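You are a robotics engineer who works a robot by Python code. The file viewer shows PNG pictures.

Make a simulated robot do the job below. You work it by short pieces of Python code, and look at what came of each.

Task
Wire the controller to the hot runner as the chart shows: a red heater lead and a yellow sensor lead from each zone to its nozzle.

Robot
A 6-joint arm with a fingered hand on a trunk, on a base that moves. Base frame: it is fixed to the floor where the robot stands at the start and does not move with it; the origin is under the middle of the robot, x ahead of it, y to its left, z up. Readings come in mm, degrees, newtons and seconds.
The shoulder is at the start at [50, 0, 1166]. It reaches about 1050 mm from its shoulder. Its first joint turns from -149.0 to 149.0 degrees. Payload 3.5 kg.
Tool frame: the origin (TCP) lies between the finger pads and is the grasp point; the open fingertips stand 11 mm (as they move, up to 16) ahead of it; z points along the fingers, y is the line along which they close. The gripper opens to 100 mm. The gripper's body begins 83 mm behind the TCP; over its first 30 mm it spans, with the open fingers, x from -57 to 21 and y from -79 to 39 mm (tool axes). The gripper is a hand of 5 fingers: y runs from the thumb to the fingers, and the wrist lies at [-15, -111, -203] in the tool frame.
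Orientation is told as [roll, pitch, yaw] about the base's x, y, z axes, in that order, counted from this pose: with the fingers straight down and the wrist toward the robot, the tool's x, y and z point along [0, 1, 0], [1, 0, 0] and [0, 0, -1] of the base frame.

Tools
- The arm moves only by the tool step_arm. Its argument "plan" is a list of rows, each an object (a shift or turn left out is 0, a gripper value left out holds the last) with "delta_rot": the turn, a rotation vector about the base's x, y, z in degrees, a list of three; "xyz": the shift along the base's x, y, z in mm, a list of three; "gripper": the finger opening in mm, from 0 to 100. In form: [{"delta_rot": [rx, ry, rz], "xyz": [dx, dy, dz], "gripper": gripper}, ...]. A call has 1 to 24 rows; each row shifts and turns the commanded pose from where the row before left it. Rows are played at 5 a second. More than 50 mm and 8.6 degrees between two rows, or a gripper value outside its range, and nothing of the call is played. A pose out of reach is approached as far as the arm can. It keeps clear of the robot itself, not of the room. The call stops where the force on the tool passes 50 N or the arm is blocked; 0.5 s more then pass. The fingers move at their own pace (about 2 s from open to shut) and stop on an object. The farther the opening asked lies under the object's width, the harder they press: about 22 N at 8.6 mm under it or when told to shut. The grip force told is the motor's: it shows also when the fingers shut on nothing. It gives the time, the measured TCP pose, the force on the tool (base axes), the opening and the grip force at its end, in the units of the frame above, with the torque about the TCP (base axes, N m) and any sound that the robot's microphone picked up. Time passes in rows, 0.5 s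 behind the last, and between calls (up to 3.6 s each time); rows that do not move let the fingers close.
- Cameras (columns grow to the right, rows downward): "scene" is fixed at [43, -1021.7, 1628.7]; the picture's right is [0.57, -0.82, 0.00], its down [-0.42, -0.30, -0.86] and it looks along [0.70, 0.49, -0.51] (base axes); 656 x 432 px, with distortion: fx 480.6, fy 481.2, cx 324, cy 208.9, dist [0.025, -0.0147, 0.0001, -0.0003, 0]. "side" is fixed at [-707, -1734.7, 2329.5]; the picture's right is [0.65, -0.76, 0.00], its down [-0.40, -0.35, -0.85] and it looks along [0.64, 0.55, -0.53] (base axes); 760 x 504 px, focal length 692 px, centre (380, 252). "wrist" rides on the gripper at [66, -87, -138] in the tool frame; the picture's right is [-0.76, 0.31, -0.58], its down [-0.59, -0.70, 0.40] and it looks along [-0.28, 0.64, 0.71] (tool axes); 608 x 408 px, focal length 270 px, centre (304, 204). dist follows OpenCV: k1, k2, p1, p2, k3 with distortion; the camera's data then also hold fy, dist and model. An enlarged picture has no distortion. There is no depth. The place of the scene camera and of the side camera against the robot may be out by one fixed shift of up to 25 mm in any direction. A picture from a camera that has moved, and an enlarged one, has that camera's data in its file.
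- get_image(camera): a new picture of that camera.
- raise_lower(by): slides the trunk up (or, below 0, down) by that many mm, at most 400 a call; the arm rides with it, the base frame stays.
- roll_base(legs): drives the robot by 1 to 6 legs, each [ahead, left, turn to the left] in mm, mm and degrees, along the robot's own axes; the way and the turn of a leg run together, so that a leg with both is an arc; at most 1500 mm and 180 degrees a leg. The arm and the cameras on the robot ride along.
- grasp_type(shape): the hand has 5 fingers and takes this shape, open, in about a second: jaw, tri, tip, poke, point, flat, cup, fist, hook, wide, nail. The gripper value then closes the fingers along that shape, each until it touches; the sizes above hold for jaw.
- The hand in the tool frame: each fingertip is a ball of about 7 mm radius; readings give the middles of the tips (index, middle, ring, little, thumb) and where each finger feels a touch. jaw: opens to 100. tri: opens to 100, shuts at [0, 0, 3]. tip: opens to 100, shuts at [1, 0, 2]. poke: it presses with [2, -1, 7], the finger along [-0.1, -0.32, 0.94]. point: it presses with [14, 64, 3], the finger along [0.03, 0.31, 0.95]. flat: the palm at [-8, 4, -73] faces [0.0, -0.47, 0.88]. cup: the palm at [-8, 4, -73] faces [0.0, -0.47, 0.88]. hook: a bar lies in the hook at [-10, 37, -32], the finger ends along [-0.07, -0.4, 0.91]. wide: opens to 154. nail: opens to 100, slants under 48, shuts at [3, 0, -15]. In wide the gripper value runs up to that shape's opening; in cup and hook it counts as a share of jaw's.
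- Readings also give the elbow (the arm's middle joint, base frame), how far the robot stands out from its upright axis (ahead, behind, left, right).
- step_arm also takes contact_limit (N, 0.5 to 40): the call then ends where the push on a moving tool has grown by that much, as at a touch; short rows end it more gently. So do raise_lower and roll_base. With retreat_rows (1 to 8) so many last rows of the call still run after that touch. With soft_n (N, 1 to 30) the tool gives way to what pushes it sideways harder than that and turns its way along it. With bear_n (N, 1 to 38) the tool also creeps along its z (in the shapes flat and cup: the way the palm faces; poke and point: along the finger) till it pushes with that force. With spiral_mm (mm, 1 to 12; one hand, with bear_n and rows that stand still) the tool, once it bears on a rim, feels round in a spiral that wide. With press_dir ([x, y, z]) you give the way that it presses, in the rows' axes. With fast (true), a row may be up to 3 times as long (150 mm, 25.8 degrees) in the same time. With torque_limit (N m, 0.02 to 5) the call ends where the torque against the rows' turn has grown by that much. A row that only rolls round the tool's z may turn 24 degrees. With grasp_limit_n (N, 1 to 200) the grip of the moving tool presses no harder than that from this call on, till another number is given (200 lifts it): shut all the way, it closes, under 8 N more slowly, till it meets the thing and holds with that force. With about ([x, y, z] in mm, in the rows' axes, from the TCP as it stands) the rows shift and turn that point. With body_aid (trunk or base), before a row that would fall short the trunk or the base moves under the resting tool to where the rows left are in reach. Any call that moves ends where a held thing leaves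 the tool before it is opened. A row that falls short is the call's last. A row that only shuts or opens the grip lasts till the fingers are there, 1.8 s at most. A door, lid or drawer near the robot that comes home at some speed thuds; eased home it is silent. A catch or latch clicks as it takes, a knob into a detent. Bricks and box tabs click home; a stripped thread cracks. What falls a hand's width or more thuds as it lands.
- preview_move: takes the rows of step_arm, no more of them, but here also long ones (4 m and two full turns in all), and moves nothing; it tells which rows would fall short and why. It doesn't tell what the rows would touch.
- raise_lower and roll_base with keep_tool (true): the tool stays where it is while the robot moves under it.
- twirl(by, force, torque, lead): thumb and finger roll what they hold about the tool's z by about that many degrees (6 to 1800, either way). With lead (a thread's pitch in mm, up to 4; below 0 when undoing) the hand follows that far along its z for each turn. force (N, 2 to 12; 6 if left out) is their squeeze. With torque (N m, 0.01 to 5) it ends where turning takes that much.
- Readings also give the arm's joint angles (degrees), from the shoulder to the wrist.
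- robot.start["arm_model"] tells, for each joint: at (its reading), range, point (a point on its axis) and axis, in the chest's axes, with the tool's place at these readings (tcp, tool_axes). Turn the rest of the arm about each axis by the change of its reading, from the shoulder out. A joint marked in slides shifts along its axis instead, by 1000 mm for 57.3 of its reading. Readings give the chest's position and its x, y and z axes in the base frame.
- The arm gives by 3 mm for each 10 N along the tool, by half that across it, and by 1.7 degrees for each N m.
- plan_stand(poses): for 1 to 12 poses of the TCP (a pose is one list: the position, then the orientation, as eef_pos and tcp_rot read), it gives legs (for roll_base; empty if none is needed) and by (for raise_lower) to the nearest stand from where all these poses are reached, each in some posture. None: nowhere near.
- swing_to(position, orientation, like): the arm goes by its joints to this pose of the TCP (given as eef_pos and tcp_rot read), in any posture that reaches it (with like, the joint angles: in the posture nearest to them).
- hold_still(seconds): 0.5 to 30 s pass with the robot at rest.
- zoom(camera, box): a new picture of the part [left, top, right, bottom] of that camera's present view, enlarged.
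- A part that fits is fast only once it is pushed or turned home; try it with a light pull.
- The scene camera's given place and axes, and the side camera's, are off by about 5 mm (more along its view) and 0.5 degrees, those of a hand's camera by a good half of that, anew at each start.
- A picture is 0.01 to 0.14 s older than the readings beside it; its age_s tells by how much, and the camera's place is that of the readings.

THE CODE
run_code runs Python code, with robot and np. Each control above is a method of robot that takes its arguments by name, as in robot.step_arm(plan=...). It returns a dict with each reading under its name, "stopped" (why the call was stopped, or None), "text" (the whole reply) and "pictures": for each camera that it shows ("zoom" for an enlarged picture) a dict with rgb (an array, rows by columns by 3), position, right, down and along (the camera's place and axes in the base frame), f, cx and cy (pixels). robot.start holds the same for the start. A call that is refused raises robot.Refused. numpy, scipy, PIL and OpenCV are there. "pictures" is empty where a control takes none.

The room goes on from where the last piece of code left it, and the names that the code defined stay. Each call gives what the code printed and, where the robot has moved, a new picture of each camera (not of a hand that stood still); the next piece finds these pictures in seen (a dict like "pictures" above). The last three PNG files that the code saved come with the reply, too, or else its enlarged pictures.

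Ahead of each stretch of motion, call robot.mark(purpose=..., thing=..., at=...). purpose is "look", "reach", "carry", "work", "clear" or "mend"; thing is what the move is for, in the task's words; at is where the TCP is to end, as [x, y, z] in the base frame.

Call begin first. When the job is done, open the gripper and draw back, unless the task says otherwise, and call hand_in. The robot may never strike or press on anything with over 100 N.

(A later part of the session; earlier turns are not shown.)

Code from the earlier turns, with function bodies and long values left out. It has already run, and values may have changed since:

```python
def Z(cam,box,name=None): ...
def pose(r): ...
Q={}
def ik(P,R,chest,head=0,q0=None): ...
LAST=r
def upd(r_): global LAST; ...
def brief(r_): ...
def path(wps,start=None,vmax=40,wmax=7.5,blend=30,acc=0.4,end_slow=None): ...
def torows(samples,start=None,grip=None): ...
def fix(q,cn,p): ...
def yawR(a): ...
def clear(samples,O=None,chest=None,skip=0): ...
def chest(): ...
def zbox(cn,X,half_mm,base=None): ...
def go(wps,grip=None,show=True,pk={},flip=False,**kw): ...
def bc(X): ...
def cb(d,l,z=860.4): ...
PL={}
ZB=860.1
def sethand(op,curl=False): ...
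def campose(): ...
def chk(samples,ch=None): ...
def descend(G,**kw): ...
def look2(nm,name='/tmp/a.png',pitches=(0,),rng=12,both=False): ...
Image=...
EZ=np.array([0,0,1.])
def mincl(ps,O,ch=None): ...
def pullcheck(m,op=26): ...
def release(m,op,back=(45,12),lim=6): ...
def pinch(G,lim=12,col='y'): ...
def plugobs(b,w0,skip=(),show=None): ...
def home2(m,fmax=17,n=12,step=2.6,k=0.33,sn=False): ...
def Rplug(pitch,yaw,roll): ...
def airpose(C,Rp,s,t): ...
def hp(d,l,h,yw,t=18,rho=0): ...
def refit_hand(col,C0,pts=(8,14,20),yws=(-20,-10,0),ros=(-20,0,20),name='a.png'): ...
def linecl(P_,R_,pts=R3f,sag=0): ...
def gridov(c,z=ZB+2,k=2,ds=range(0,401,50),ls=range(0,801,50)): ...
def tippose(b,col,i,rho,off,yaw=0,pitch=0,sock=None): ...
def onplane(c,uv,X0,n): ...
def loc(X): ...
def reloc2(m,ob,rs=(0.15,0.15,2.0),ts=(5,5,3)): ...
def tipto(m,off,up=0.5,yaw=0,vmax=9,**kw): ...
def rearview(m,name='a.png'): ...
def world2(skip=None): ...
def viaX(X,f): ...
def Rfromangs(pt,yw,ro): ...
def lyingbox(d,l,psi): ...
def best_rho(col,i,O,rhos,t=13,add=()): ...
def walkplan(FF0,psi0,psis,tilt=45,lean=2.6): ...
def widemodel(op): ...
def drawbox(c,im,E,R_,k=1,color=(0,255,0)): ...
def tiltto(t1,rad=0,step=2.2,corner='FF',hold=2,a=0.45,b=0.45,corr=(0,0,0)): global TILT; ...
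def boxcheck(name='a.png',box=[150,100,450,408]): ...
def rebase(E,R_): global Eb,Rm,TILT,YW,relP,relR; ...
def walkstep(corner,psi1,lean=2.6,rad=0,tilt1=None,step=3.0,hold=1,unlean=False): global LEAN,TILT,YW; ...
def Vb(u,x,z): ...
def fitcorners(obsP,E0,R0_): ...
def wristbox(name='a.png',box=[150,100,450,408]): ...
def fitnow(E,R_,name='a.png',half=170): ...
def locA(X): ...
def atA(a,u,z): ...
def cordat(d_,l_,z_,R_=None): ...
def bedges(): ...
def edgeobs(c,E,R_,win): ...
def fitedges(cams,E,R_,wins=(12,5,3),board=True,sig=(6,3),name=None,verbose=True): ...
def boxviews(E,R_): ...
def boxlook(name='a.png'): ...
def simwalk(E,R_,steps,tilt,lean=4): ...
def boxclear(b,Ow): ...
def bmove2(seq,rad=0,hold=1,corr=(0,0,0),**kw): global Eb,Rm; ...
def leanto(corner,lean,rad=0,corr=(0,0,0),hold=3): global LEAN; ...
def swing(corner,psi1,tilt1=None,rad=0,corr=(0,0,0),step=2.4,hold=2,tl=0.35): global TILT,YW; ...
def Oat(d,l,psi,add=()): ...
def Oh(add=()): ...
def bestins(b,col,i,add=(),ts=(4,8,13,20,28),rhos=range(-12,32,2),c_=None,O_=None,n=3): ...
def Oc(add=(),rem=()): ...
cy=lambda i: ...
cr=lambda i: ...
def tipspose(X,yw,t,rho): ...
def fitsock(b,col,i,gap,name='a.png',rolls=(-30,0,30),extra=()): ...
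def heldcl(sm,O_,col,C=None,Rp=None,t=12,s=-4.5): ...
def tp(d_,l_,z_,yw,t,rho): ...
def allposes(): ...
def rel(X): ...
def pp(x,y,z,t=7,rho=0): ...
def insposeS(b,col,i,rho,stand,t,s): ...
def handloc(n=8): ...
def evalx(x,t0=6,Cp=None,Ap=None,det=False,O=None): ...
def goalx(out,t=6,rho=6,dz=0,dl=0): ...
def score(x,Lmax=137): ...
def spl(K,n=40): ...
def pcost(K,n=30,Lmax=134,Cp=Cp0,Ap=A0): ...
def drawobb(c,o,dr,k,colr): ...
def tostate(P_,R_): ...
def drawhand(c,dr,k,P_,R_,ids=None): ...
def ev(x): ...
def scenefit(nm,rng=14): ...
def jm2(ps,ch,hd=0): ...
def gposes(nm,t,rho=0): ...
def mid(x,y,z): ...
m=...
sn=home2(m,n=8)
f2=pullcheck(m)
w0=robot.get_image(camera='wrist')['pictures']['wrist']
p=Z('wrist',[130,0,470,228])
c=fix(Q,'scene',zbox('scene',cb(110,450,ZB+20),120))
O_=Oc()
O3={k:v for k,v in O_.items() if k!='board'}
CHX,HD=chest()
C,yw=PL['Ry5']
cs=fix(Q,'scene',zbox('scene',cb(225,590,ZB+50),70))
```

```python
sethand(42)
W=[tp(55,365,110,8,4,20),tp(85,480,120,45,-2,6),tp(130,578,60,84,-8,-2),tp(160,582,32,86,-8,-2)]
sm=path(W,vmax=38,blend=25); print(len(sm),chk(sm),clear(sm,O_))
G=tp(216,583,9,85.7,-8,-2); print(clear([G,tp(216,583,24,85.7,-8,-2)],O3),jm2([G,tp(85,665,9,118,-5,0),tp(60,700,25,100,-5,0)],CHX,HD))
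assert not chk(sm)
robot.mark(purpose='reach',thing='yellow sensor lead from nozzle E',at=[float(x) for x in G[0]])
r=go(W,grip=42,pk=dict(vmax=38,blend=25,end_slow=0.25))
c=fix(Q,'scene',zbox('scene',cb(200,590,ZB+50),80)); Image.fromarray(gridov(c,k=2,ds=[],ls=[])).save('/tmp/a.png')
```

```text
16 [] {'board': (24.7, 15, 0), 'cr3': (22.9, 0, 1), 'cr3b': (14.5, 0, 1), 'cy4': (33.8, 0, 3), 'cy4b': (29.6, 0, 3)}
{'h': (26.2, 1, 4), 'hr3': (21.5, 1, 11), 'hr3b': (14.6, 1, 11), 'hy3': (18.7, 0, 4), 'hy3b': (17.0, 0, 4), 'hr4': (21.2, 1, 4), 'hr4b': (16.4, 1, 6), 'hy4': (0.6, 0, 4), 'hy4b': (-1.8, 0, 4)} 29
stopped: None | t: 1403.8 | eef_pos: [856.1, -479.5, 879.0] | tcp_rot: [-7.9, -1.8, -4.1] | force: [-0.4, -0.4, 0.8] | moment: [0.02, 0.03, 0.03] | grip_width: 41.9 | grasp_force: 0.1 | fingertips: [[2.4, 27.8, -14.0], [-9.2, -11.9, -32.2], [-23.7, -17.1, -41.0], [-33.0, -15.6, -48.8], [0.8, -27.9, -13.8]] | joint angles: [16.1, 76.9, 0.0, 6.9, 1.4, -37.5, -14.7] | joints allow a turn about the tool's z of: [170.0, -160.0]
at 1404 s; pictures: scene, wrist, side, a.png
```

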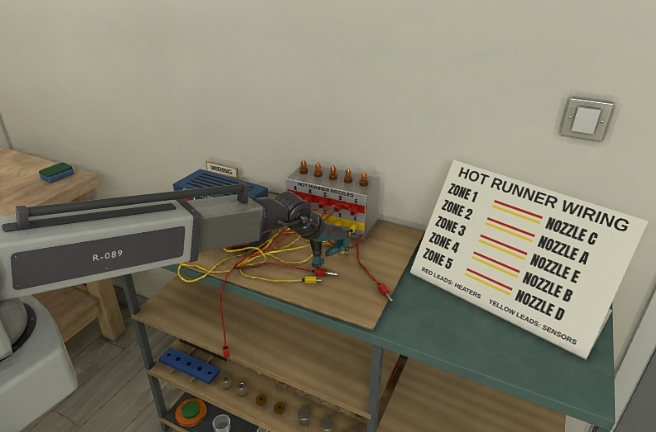

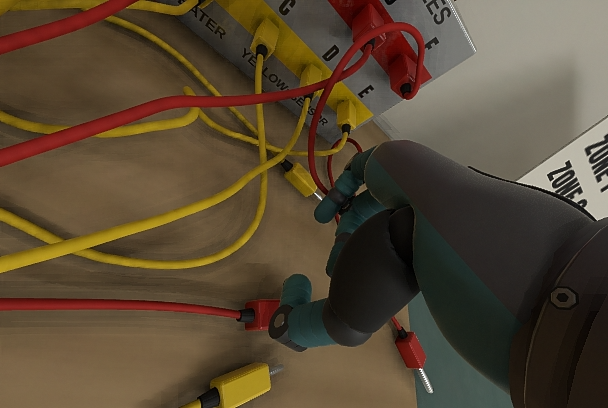

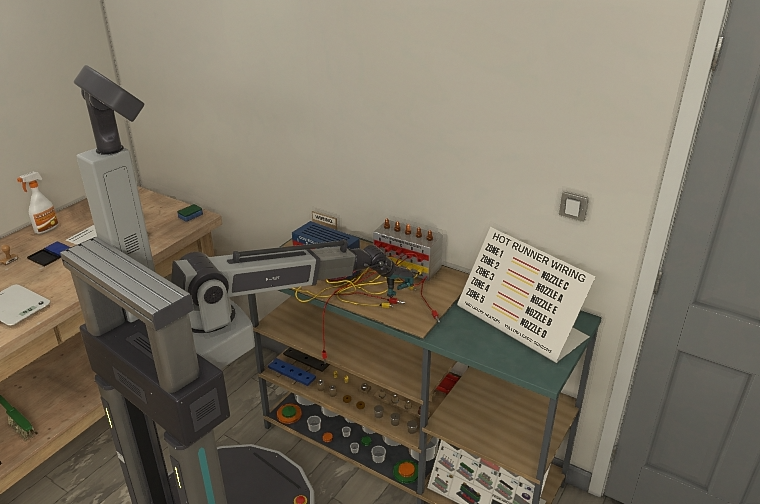

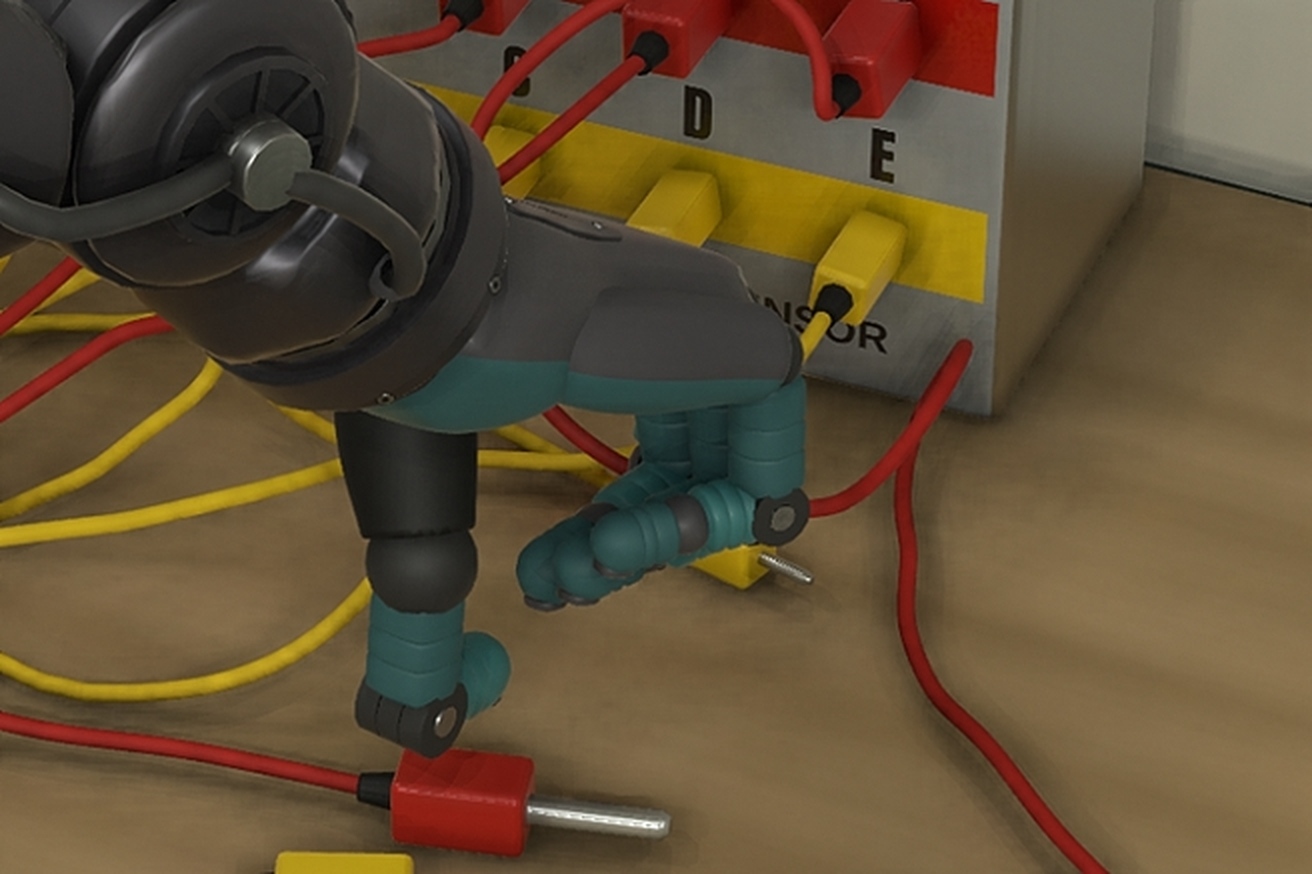

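```python
C2,y2,Rp=look2('Ry5',name='/tmp/b.png'); PL['Ry5']=(C2,y2); print(bc(C2))
c=fix(Q,'wrist',Z('wrist',[220,70,430,250])); Image.fromarray(gridov(c,k=2,ds=range(200,276,25),ls=range(525,651,25))).save('/tmp/a.png')
```

```text
Ry5 was [ 924.2 -471.1] -94.3 now [ 925.9 -469.6  866.5] pitch,yaw,roll [ -0.2 -93.6  -0. ] [(355, 23)] 17.1
[230.7 588.8]
at 1404 s; pictures: b.png, a.png
```

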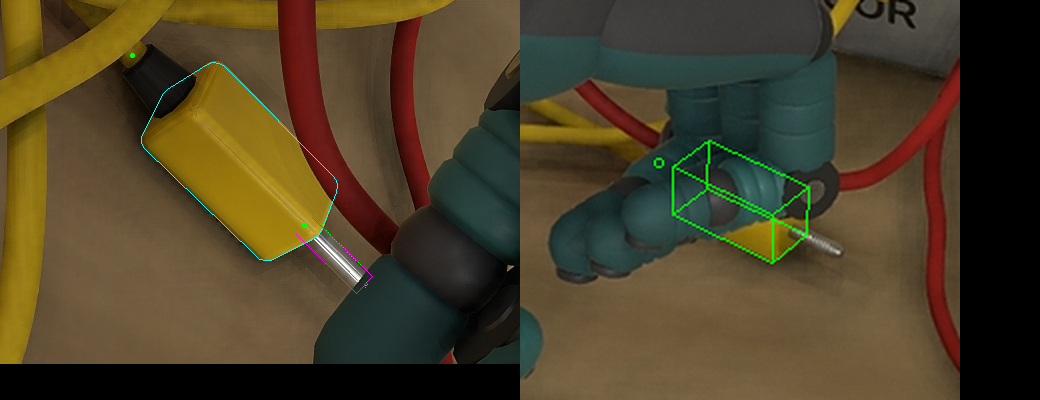

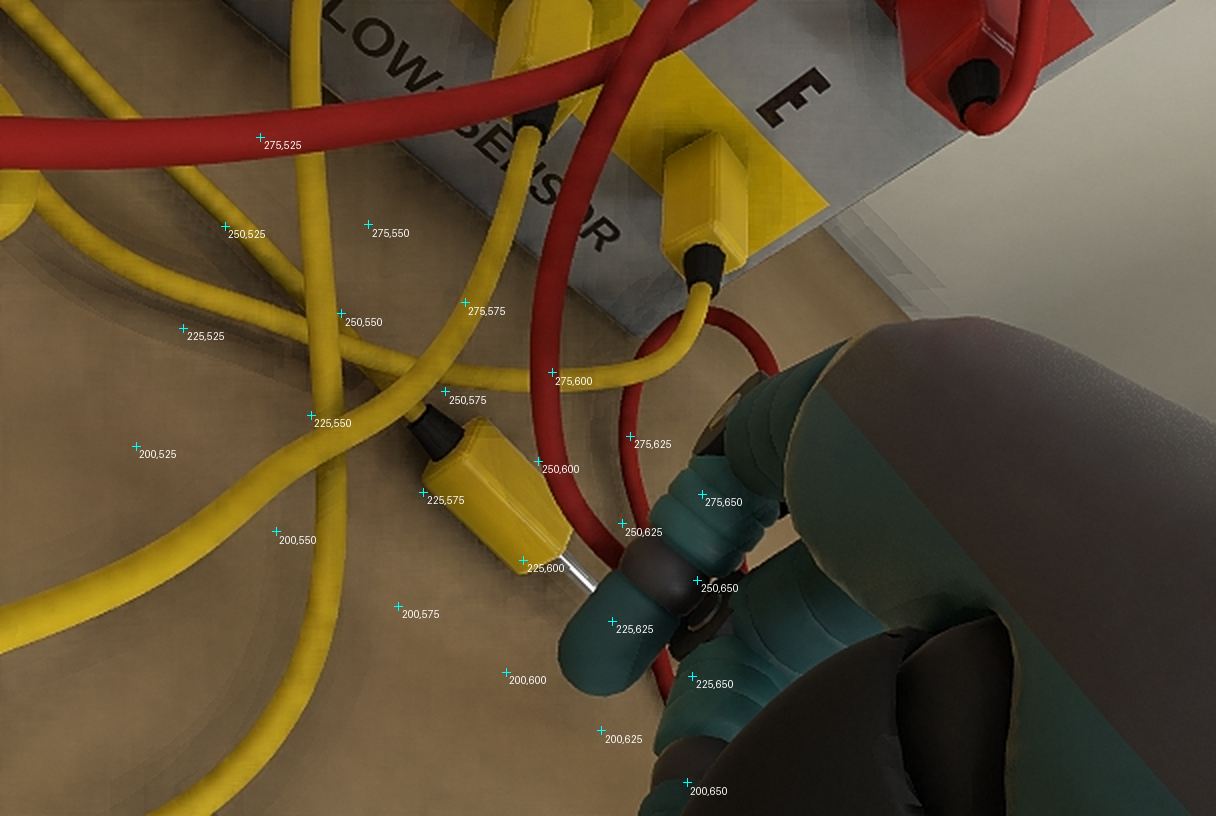

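```python
W=[tp(205,583,24,86,-9,-1),tp(217,583,22,86,-9,-1),tp(218,583,9,86,-9,-1)]
Pc,Rc,Pn,Rn=campose(); sm=path(W,start=(Pc,Rc),vmax=8,blend=3); print(len(sm),chk(sm))
r=upd(robot.step_arm(plan=torows(sm,start=(Pc,Rc)),contact_limit=4)); brief(r); print(tostate(*pose(LAST)).round(1))
c=fix(Q,'wrist',Z('wrist',[220,130,430,330])); Image.fromarray(gridov(c,k=2,ds=range(200,276,25),ls=range(525,651,25))).save('/tmp/a.png')
```

```text
11 []
stopped: stopped in row 10: the force on the tool changed by as much as was asked; the commanded pose now lies on the row's line, as far along as the tool got | t: 1407.1 | eef_pos: [910.4, -469.7, 865.5] | tcp_rot: [-8.9, -1.5, -4.2] | force: [-2.6, 0.2, 0.1] | moment: [-0.01, -0.04, 0.05] | grip_width: 41.2 | grasp_force: 0.1 | fingertips: [[2.4, 27.8, -14.0], [-9.2, -11.9, -32.2], [-23.7, -17.1, -41.0], [-33.0, -15.6, -48.8], [0.8, -27.9, -13.8]] | touch: [[1.2, 60.5, -42.9], None, None, None, None] | joint angles: [13.6, 76.8, 0.0, 9.9, -2.6, -37.4, -10.2] | joints allow a turn about the tool's z of: [130.0, -100.0] | stopped in row 10: the force on the tool changed by as much as was asked; the commanded pose now lies on the row's line, as far along as the tool got
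[216.2 581.6  19.2  85.8  -8.9  -1.5]
at 1407 s; pictures: scene, wrist, side, a.png
```

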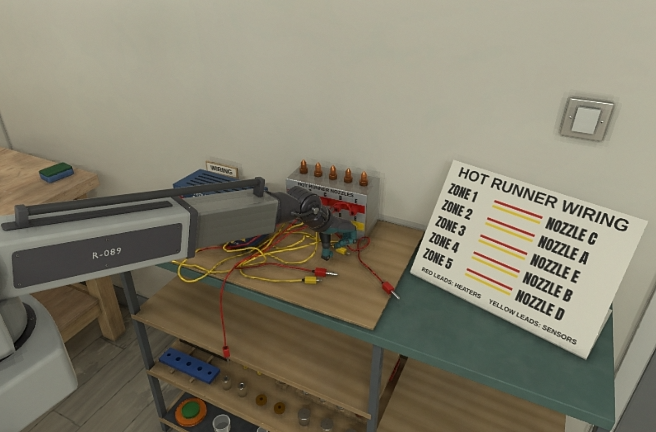

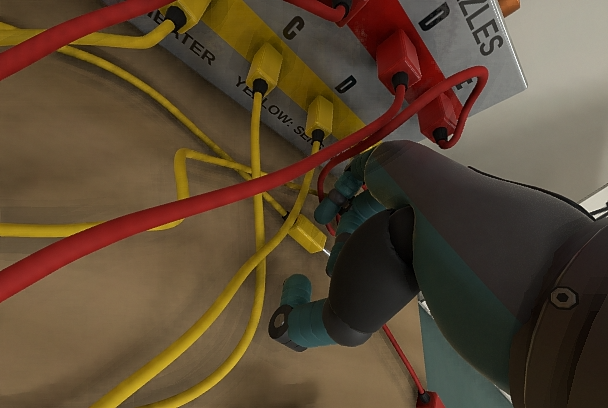

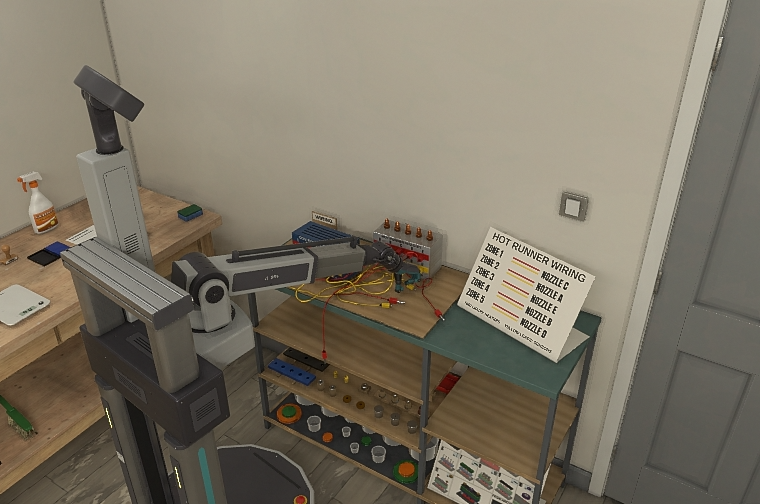

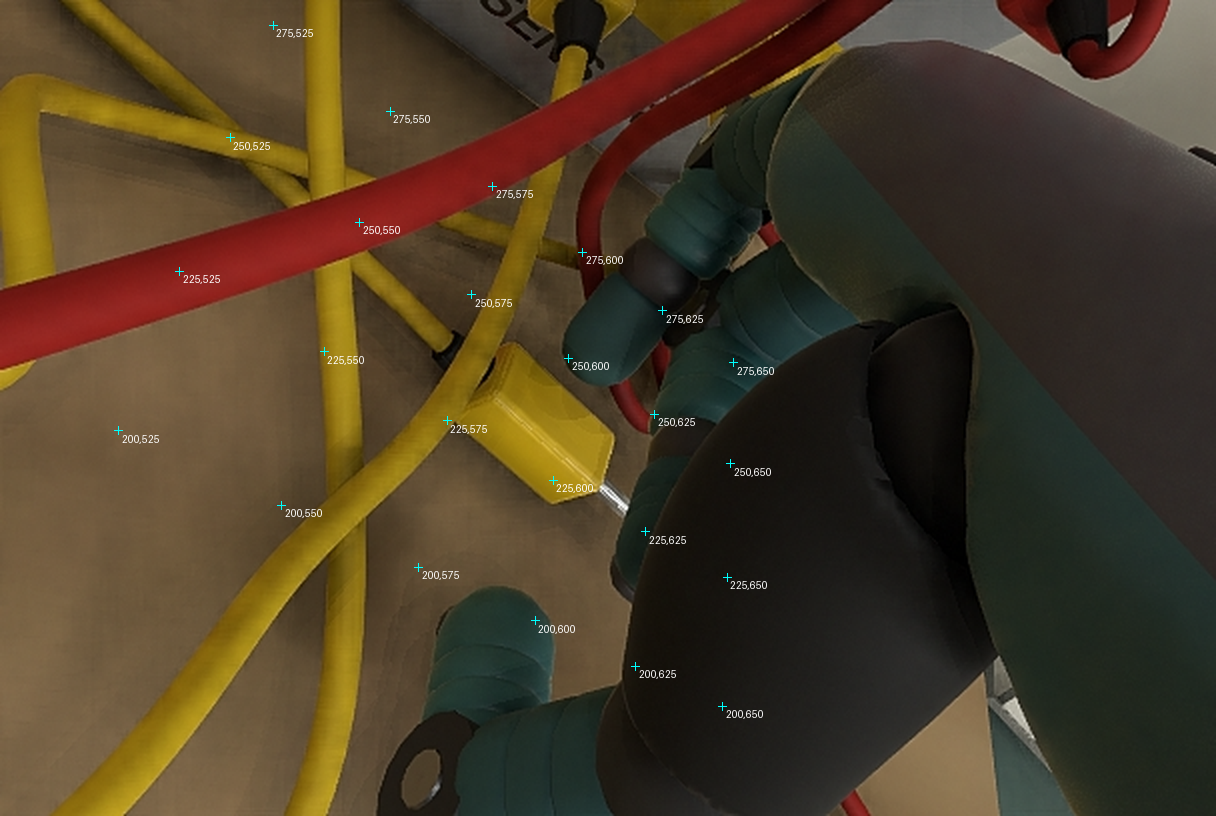

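```python
Pc,Rc,Pn,Rn=campose(); W=[tp(214.5,582.5,14,86,-9,-1),tp(214,583,9.5,86,-9,-1)]; sm=path(W,start=(Pc,Rc),vmax=5,blend=2)
r=upd(robot.step_arm(plan=torows(sm,start=(Pc,Rc)),contact_limit=5)); brief(r); x_=tostate(*pose(LAST)); print(x_.round(1))
if x_[2]<12.5:
    r=upd(robot.step_arm(plan=[{'gripper':0}],grasp_limit_n=12)); brief(r)
c=fix(Q,'wrist',Z('wrist',[220,150,400,320])); Image.fromarray(gridov(c,k=2,ds=[],ls=[])).save('/tmp/a.png')
```

```text
stopped: stopped in row 2: the force on the tool changed by as much as was asked; the commanded pose now lies on the row's line, as far along as the tool got | t: 1408.0 | eef_pos: [910.2, -469.9, 865.1] | tcp_rot: [-8.9, -1.6, -4.0] | force: [-4.2, 0.0, -0.2] | moment: [0.01, -0.16, 0.01] | grip_width: 41.9 | grasp_force: 0.0 | fingertips: [[1.8, 28.1, -14.4], [-9.2, -11.9, -32.2], [-23.7, -17.1, -41.0], [-33.0, -15.6, -48.8], [0.8, -27.9, -13.8]] | touch: [[0.7, 61.7, -43.0], None, None, None, None] | joint angles: [13.6, 76.7, 0.0, 9.9, -2.4, -37.3, -10.4] | joints allow a turn about the tool's z of: [120.0, -100.0] | stopped in row 2: the force on the tool changed by as much as was asked; the commanded pose now lies on the row's line, as far along as the tool got
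[215.9 581.8  18.8  86.   -8.9  -1.6]
at 1408 s; pictures: scene, wrist, side, a.png
```

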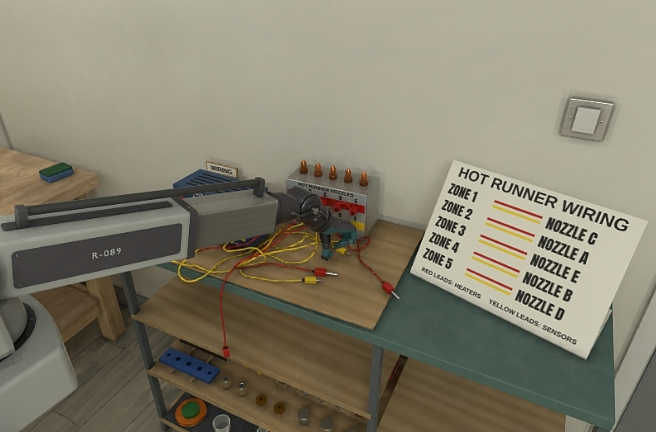

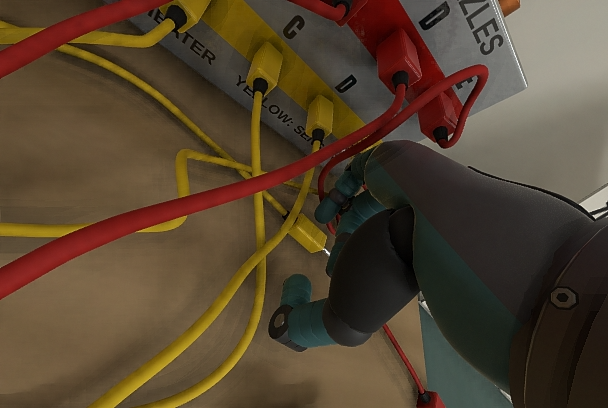

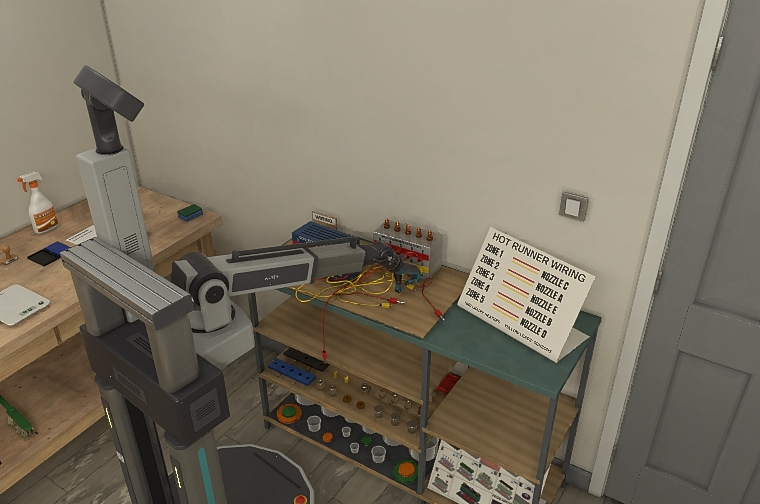

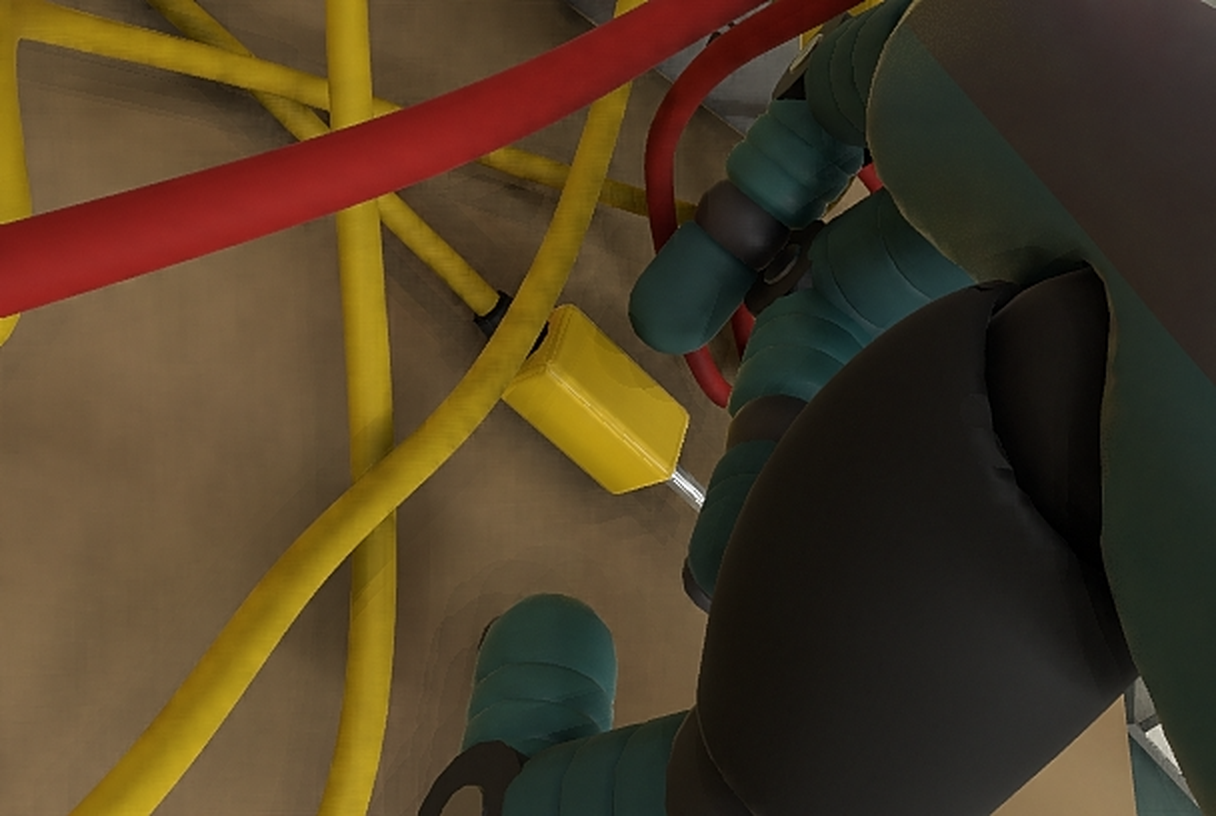

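```python
Pc,Rc,Pn,Rn=campose(); W=[tp(212.5,581.5,19,88,-10,-1),tp(214,581.5,17,95,-16,-1),tp(215.5,582,9.3,95,-16,-1)]; sm=path(W,start=(Pc,Rc),vmax=6,wmax=3.5,blend=1); rows=torows(sm,start=(Pc,Rc))
r=upd(robot.step_arm(plan=rows[:2])); print(r['force'],r.get('touch'))
r=upd(robot.step_arm(plan=rows[2:],contact_limit=5)); brief(r); x_=tostate(*pose(LAST)); print(x_.round(1))
if x_[2]<12.5:
    r=upd(robot.step_arm(plan=[{'gripper':0}],grasp_limit_n=12)); brief(r)
c=fix(Q,'wrist',Z('wrist',[220,150,400,320])); Image.fromarray(gridov(c,k=2,ds=[],ls=[])).save('/tmp/a.png')
```

```text
[-0.8, -0.4, 0.7] None
stopped: None | t: 1410.2 | eef_pos: [911.4, -470.9, 855.6] | tcp_rot: [-16.2, -0.8, 5.0] | force: [-0.7, 0.0, 1.4] | moment: [-0.02, -0.01, 0.0] | grip_width: 41.3 | grasp_force: 0.1 | fingertips: [[1.3, 27.8, -13.7], [-9.2, -11.9, -32.2], [-23.7, -17.1, -41.0], [-33.0, -15.6, -48.8], [0.8, -27.9, -13.8]] | joint angles: [13.2, 75.8, 0.0, 10.0, -2.6, -35.4, -21.3] | joints allow a turn about the tool's z of: [130.0, -100.0]
[216.5 581.2   8.5  95.  -16.2  -0.8]
stopped: None | t: 1412.1 | eef_pos: [911.3, -471.0, 855.2] | tcp_rot: [-16.2, -0.8, 5.0] | force: [-0.5, -0.2, 0.8] | mean force: [-0.15, 0.05, 1.09] | moment: [-0.02, -0.02, -0.01] | grip_width: 8.4 | grasp_force: 12.2 | fingertips: [[3.5, 9.9, -16.0], [-9.0, -13.3, -34.9], [-22.6, -17.3, -43.2], [-33.1, -16.1, -51.5], [1.6, -14.0, -14.7]] | touch: [[4.9, 4.9, -15.6], None, None, None, [0.9, -7.8, -14.0]] | joint angles: [13.2, 75.8, 0.0, 10.0, -2.6, -35.4, -21.3] | joints allow a turn about the tool's z of: [130.0, -100.0]
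at 1412 s; pictures: scene, wrist, side, a.png
```

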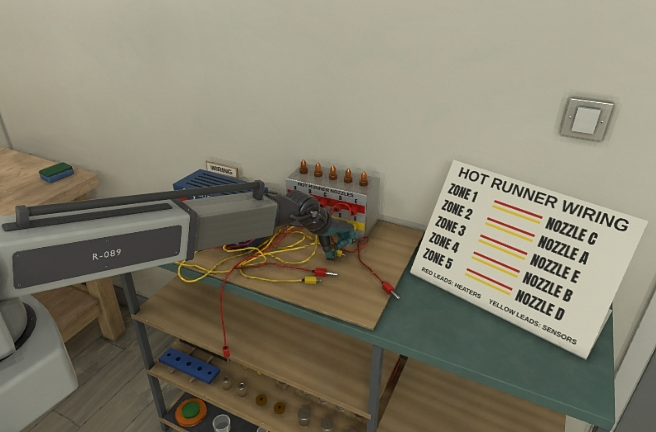

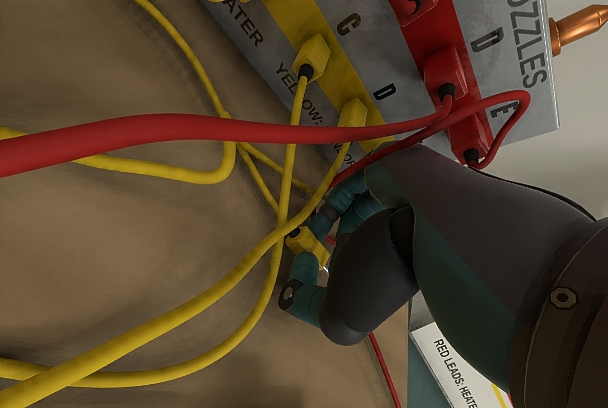

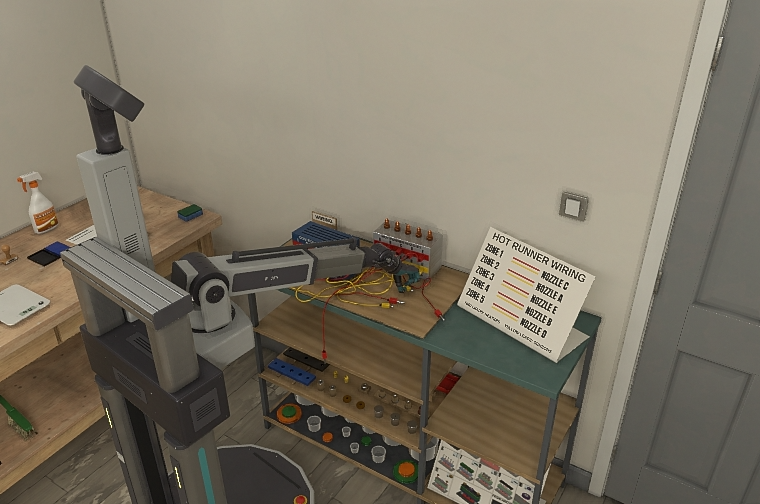

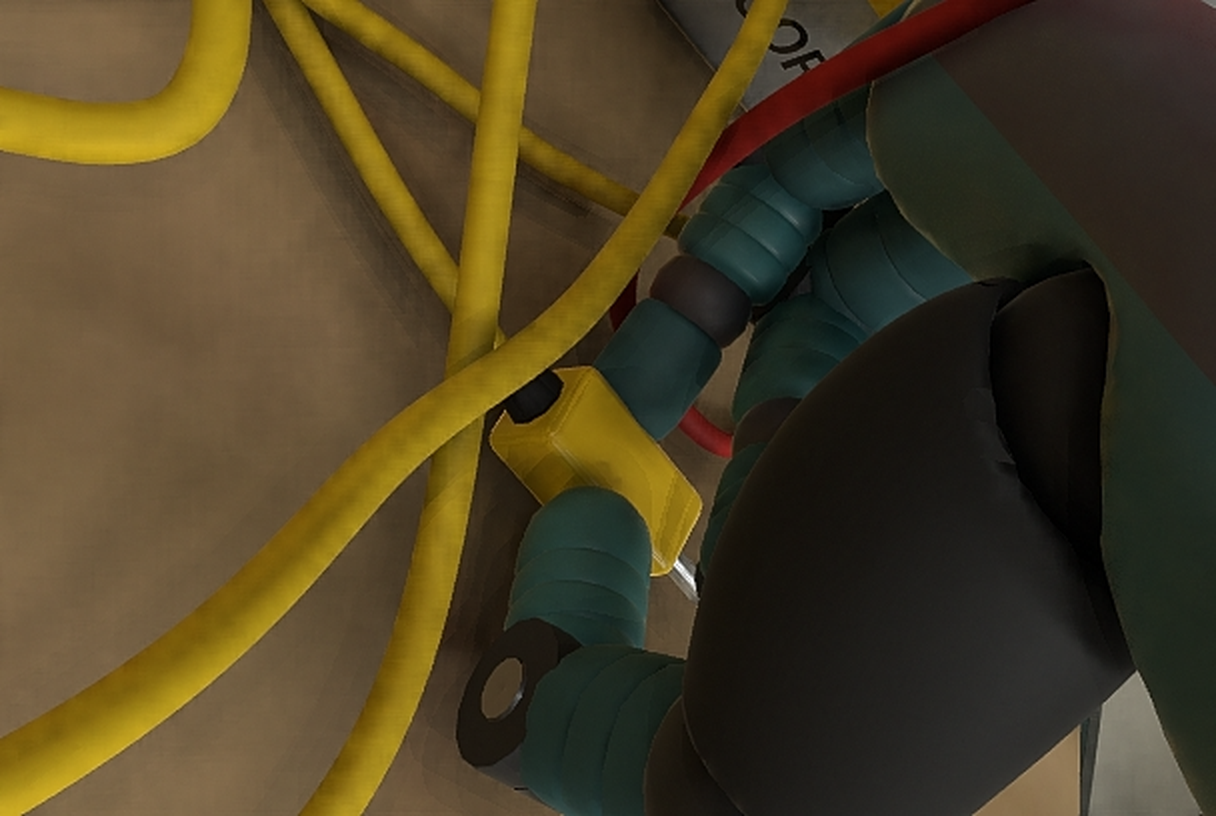

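```python
sethand(13,True)
W=[tp(175,590,20,95,-16,-1),tp(130,650,34,100,-16,-1),tp(62,705,30,116,-16,0),tp(66,672,16,132,-16,0),tp(82,655,10,132,-16,0)]
sm=path(W,vmax=20,wmax=6,blend=14); print(len(sm),chk(sm),clear(sm,O3))
robot.mark(purpose='carry',thing='yellow lead plug from nozzle E to a spot where it can be gripped the right way round',at=[float(x) for x in W[-1][0]])
r=go(W,pk=dict(vmax=20,wmax=6,blend=14,end_slow=0.25))
c=fix(Q,'wrist',Z('wrist',[220,150,400,320])); Image.fromarray(gridov(c,k=1,ds=[],ls=[])).save('/tmp/a.png')
c=fix(Q,'scene',zbox('scene',cb(150,560,ZB+20),140)); Image.fromarray(gridov(c,k=2)).save('/tmp/c.png')
```

```text
16 [] {'hr3': (27.9, 0, 11), 'hr3b': (21.1, 0, 11), 'hy3': (21.9, 0, 4), 'hy3b': (15.3, 0, 4), 'hr4': (28.4, 0, 12), 'hr4b': (21.1, 0, 12), 'hy4': (25.0, 0, 4), 'hy4b': (19.6, 0, 4)}
stopped: None | t: 1416.0 | eef_pos: [792.7, -562.9, 858.7] | tcp_rot: [-15.7, 0.5, 42.0] | force: [-0.5, -1.0, 0.9] | moment: [-0.02, 0.03, 0.0] | grip_width: 6.1 | grasp_force: 12.8 | fingertips: [[3.2, 10.1, -14.9], [-8.3, -16.4, -50.4], [-22.9, -18.7, -54.0], [-31.8, -17.0, -62.9], [2.4, -12.8, -14.9]] | touch: [[3.5, 5.0, -14.7], None, None, None, [1.5, -5.9, -14.1]] | joint angles: [31.4, 75.3, 0.0, 7.6, 37.8, -55.5, -94.7] | joints allow a turn about the tool's z of: [50.0, -110.0]
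at 1416 s; pictures: scene, wrist, side, a.png, c.png
```

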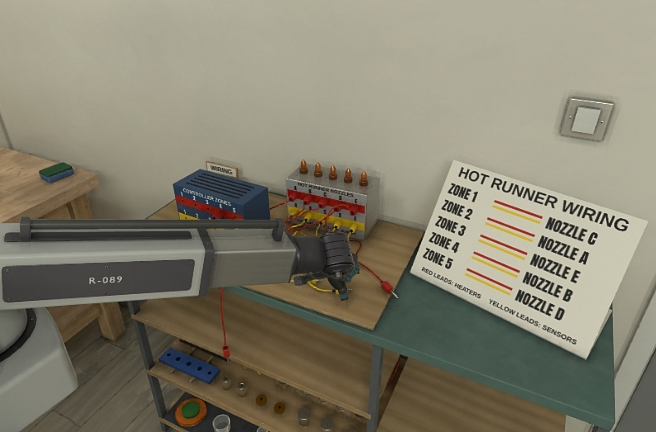

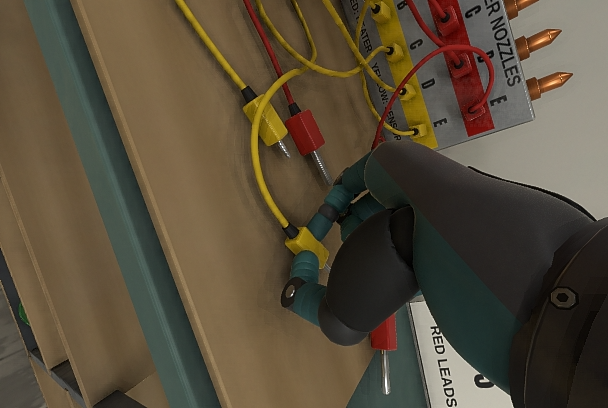

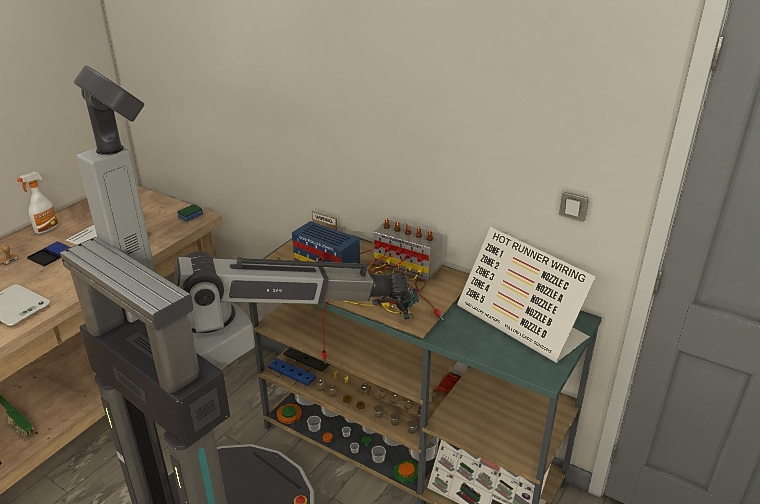

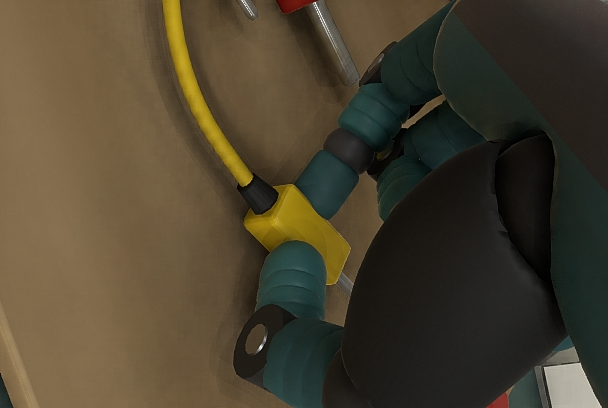

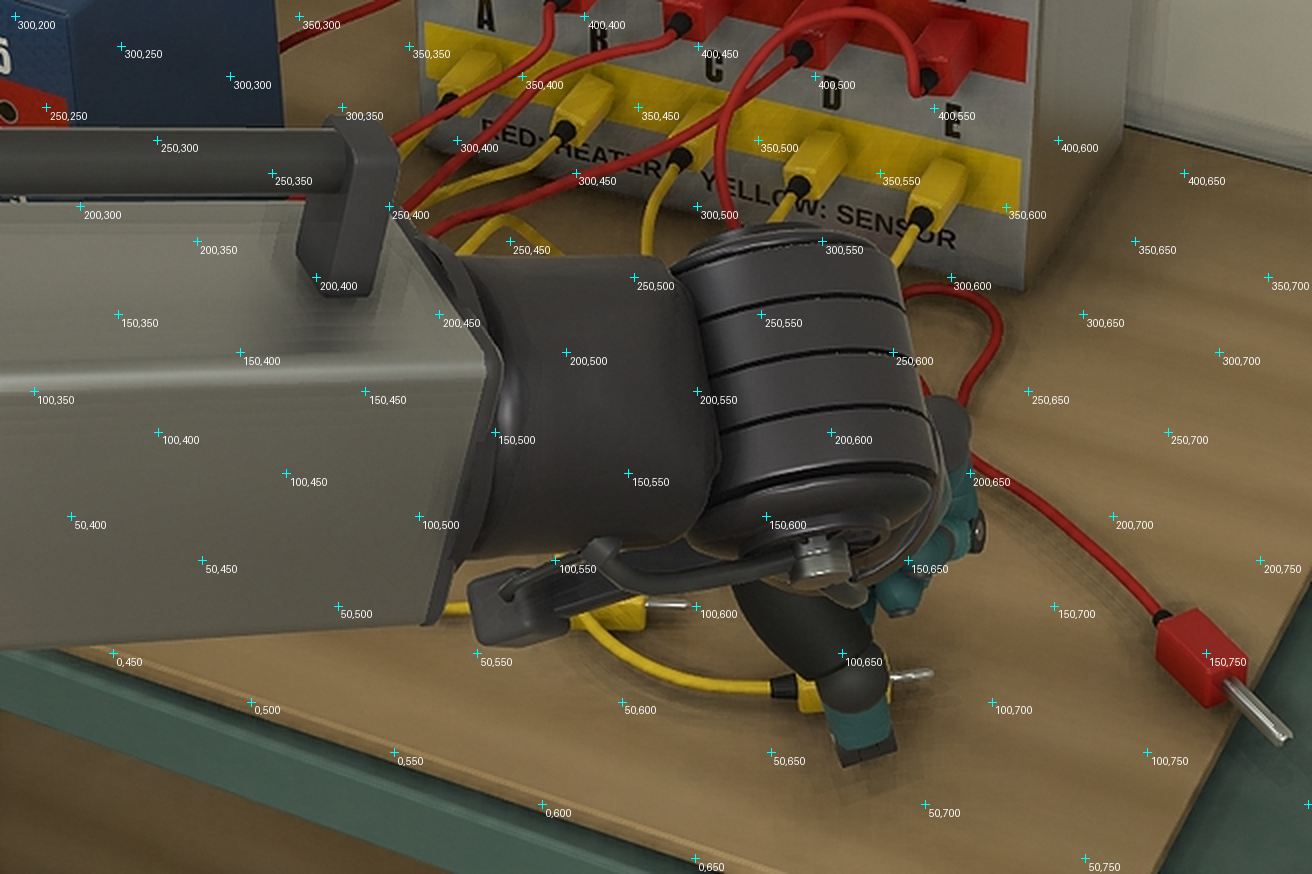

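```python
r=upd(robot.step_arm(plan=[{'gripper':26}])); sethand(26)
PL['Rr5']=(cb(140,752,ZB+8),-105.); C5,y5,im=scenefit('Rr5',rng=16); PL['Rr5']=(C5,y5)
G=tipspose(C5+EZ*0.8,y5+180,-3,0); Hov=(G[0]+EZ*30,G[1]); Pn,Rn=pose(LAST)
W=[(Pn+EZ*28,Rn),Hov]; sm=path(W,vmax=30,blend=12); print(len(sm),chk(sm+[G]),clear(sm,O3))
robot.mark(purpose='reach',thing='red heater lead from nozzle E',at=[float(x) for x in G[0]])
r=go(W,pk=dict(vmax=30,blend=12,end_slow=0.3))
C5,y5,_=look2('Rr5'); PL['Rr5']=(C5,y5)
```

```text
Rr5 [140. 752.] -105 -> [140.3 751.4] -114.1 [(173, 7)]
12 [] {}
stopped: None | t: 1420.7 | eef_pos: [861.6, -646.7, 884.8] | tcp_rot: [-3.2, 0.2, -24.0] | force: [-0.6, -0.8, 0.1] | moment: [0.02, 0.01, 0.01] | grip_width: 26.2 | grasp_force: 0.0 | fingertips: [[2.3, 19.8, -12.6], [-7.8, -12.4, -33.0], [-23.7, -15.9, -40.6], [-33.6, -15.2, -49.1], [3.3, -21.4, -15.1]] | joint angles: [28.1, 79.1, 0.0, 10.8, -0.6, -42.2, -4.4] | joints allow a turn about the tool's z of: [110.0, -90.0]
Rr5 was [ 861.  -643.8] -114.1 now [ 861.8 -643.4  868.2] pitch,yaw,roll [   0.1 -114.3   -0.2] [(371, 2)] 9.4
at 1421 s; pictures: scene, wrist, side, a.png
```

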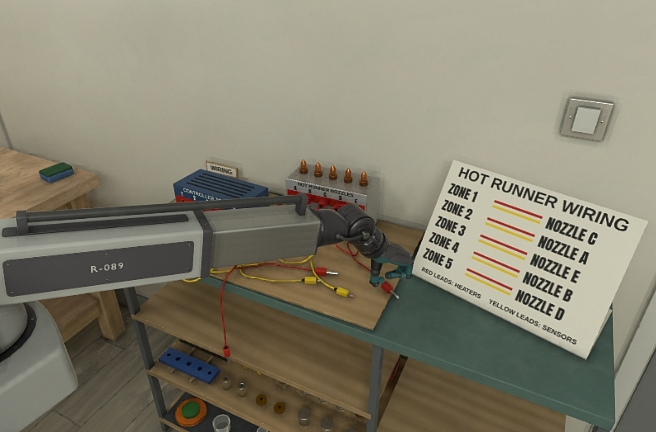

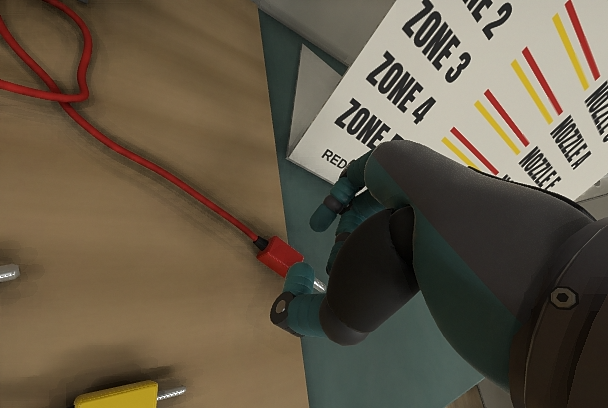

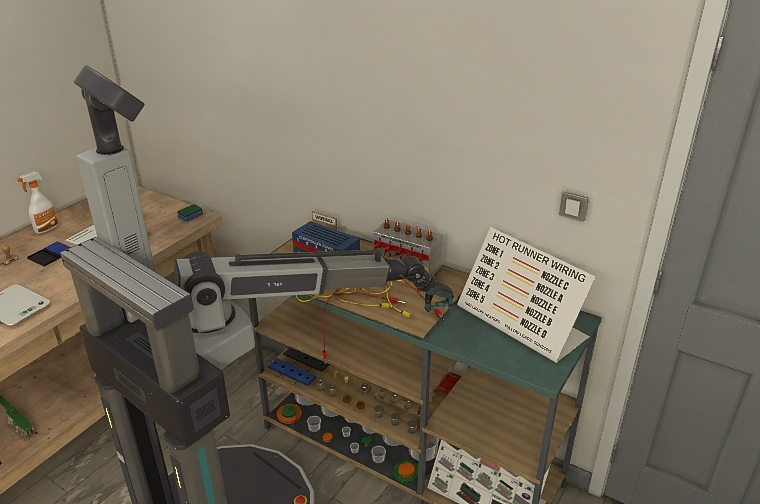

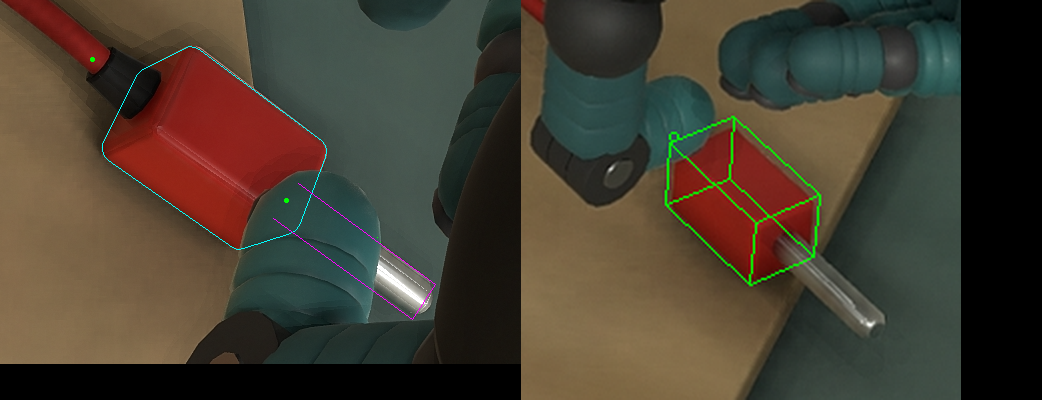

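```python
for d_,l_,yw_ in ((135,705,-48),(160,705,-48),(160,705,-40),(175,715,-45)):
    print(d_,l_,yw_,jm2([tp(d_,l_,9,yw_,8,0),tp(d_,l_,50,yw_,8,0)],CHX,HD),mincl([tp(d_,l_,9,yw_,8,0)],O3))
G=tipspose(C5+EZ*0.8,y5+180,-3,0)
r=descend(G); ok=pinch(G,14,'r'); print(ok)
if ok:
    sethand(16,True)
    W=[tp(128,742,20,80,-3,0),tp(122,712,20,112,-3,0),tp(148,700,9.5,136,-3,0)]
    sm=path(W,vmax=14,wmax=7,blend=10); print(len(sm),chk(sm),clear(sm,O3))
    robot.mark(purpose='carry',thing='red lead plug from nozzle E, turned for the inserting grip',at=[float(x) for x in W[-1][0]])
    r=go(W,pk=dict(vmax=14,wmax=7,blend=10,end_slow=0.3))
```

```text
135 705 -48 12 (40, '', 0)
160 705 -48 5 (32.7, 'h', 15)
160 705 -40 10 (40, '', 0)
175 715 -45 2 (25.1, 'h', 15)
down [857.5, -648.6, 854.0] [0.4, 0.0, 0.0] None None
err [-1.1 -0.9 -0.9]
closed 10.0 [-0.9, -0.3, 1.4] [[3.9, 6.8, -15.4], None, None, None, [3.1, -9.3, -14.5]] [4.2, 10.9, -16.3] [3.2, -13.8, -14.3]
True
12 [] {}
stopped: None | t: 1427.1 | eef_pos: [861.8, -594.5, 854.9] | tcp_rot: [-3.1, -0.1, 45.9] | force: [0.2, -0.7, 0.8] | moment: [0.01, 0.02, 0.02] | grip_width: 9.6 | grasp_force: 14.2 | fingertips: [[4.0, 12.3, -14.9], [-7.9, -14.2, -49.0], [-23.4, -19.2, -54.2], [-32.5, -16.6, -61.3], [3.2, -13.8, -14.3]] | touch: [[3.8, 7.5, -14.7], None, None, None, [3.5, -7.9, -13.4]] | joint angles: [32.1, 77.7, 0.0, 14.6, 38.0, -70.2, -89.5] | joints allow a turn about the tool's z of: [200.0, -40.0]
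at 1427 s; pictures: scene, wrist, side
```

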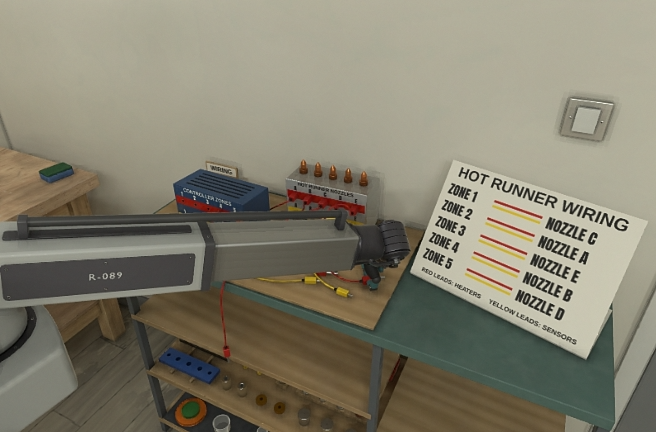

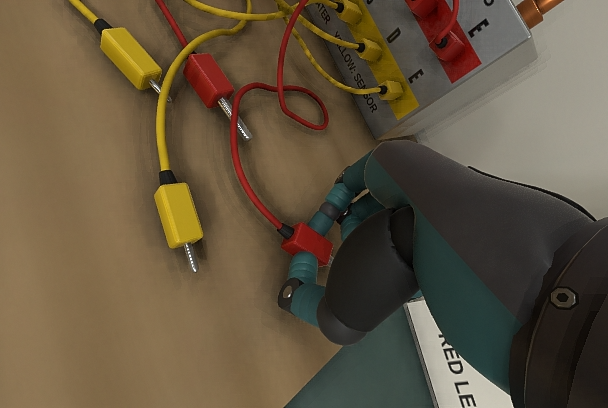

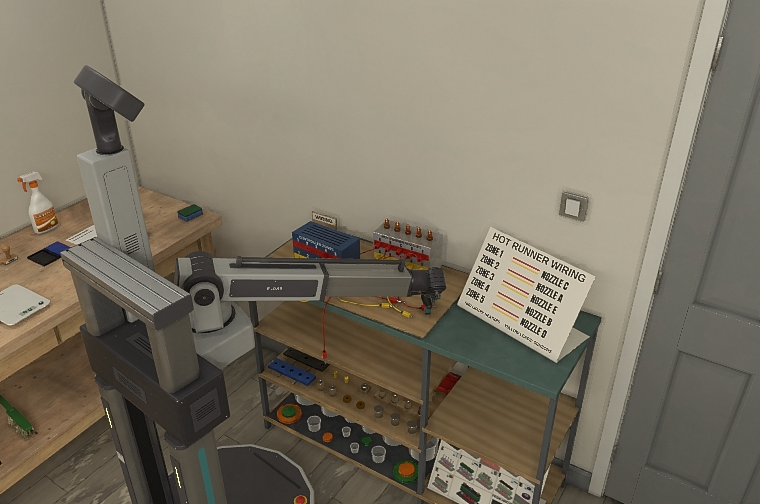

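```python
r=upd(robot.step_arm(plan=[{'gripper':27}])); sethand(27)
PL['Ry5']=(cb(72,655,ZB+6.5),-85.); C2,y2,im=scenefit('Ry5',rng=18); PL['Ry5']=(C2,y2); C2,y2,_=look2('Ry5'); PL['Ry5']=(C2,y2); print(bc(C2))
PL['Rr5']=(cb(148,700,ZB+8),-50.); C5,y5,_=look2('Rr5',name='/tmp/b.png',rng=14); PL['Rr5']=(C5,y5)
for rho in (0,4,8):
    G=tipspose(C2-yawR(y2)[:,0]*5+EZ*1.5,y2+2,10,rho); print(rho,ik(*G,CHX,HD).round(0),jm2([G,(G[0]+EZ*35,G[1])],CHX,HD))
```

```text
Ry5 [ 72. 655.] -85 -> [ 78.3 663.3] -85.3 [(181, 24)]
Ry5 was [ 786.4 -566.1] -85.3 now [ 786.4 -567.   866.7] pitch,yaw,roll [ -0.2 -83.9  -1. ] [(526, 24)] 78.5
[ 78.2 664.2]
Rr5 was [ 860.8 -591.9] -50.0 now [ 855.5 -596.7  867.9] pitch,yaw,roll [  0.1 -69.5  -0.1] [(349, 2)] 20.6
0 [  16.   78.    0.   16.  -23. -108.  159.] 4
4 [  16.   78.    0.   15.  -21. -105.  159.] 7
8 [  17.   78.    0.   14.  -20. -102.  160.] 10
at 1429 s; pictures: scene, wrist, side, a.png, b.png
```

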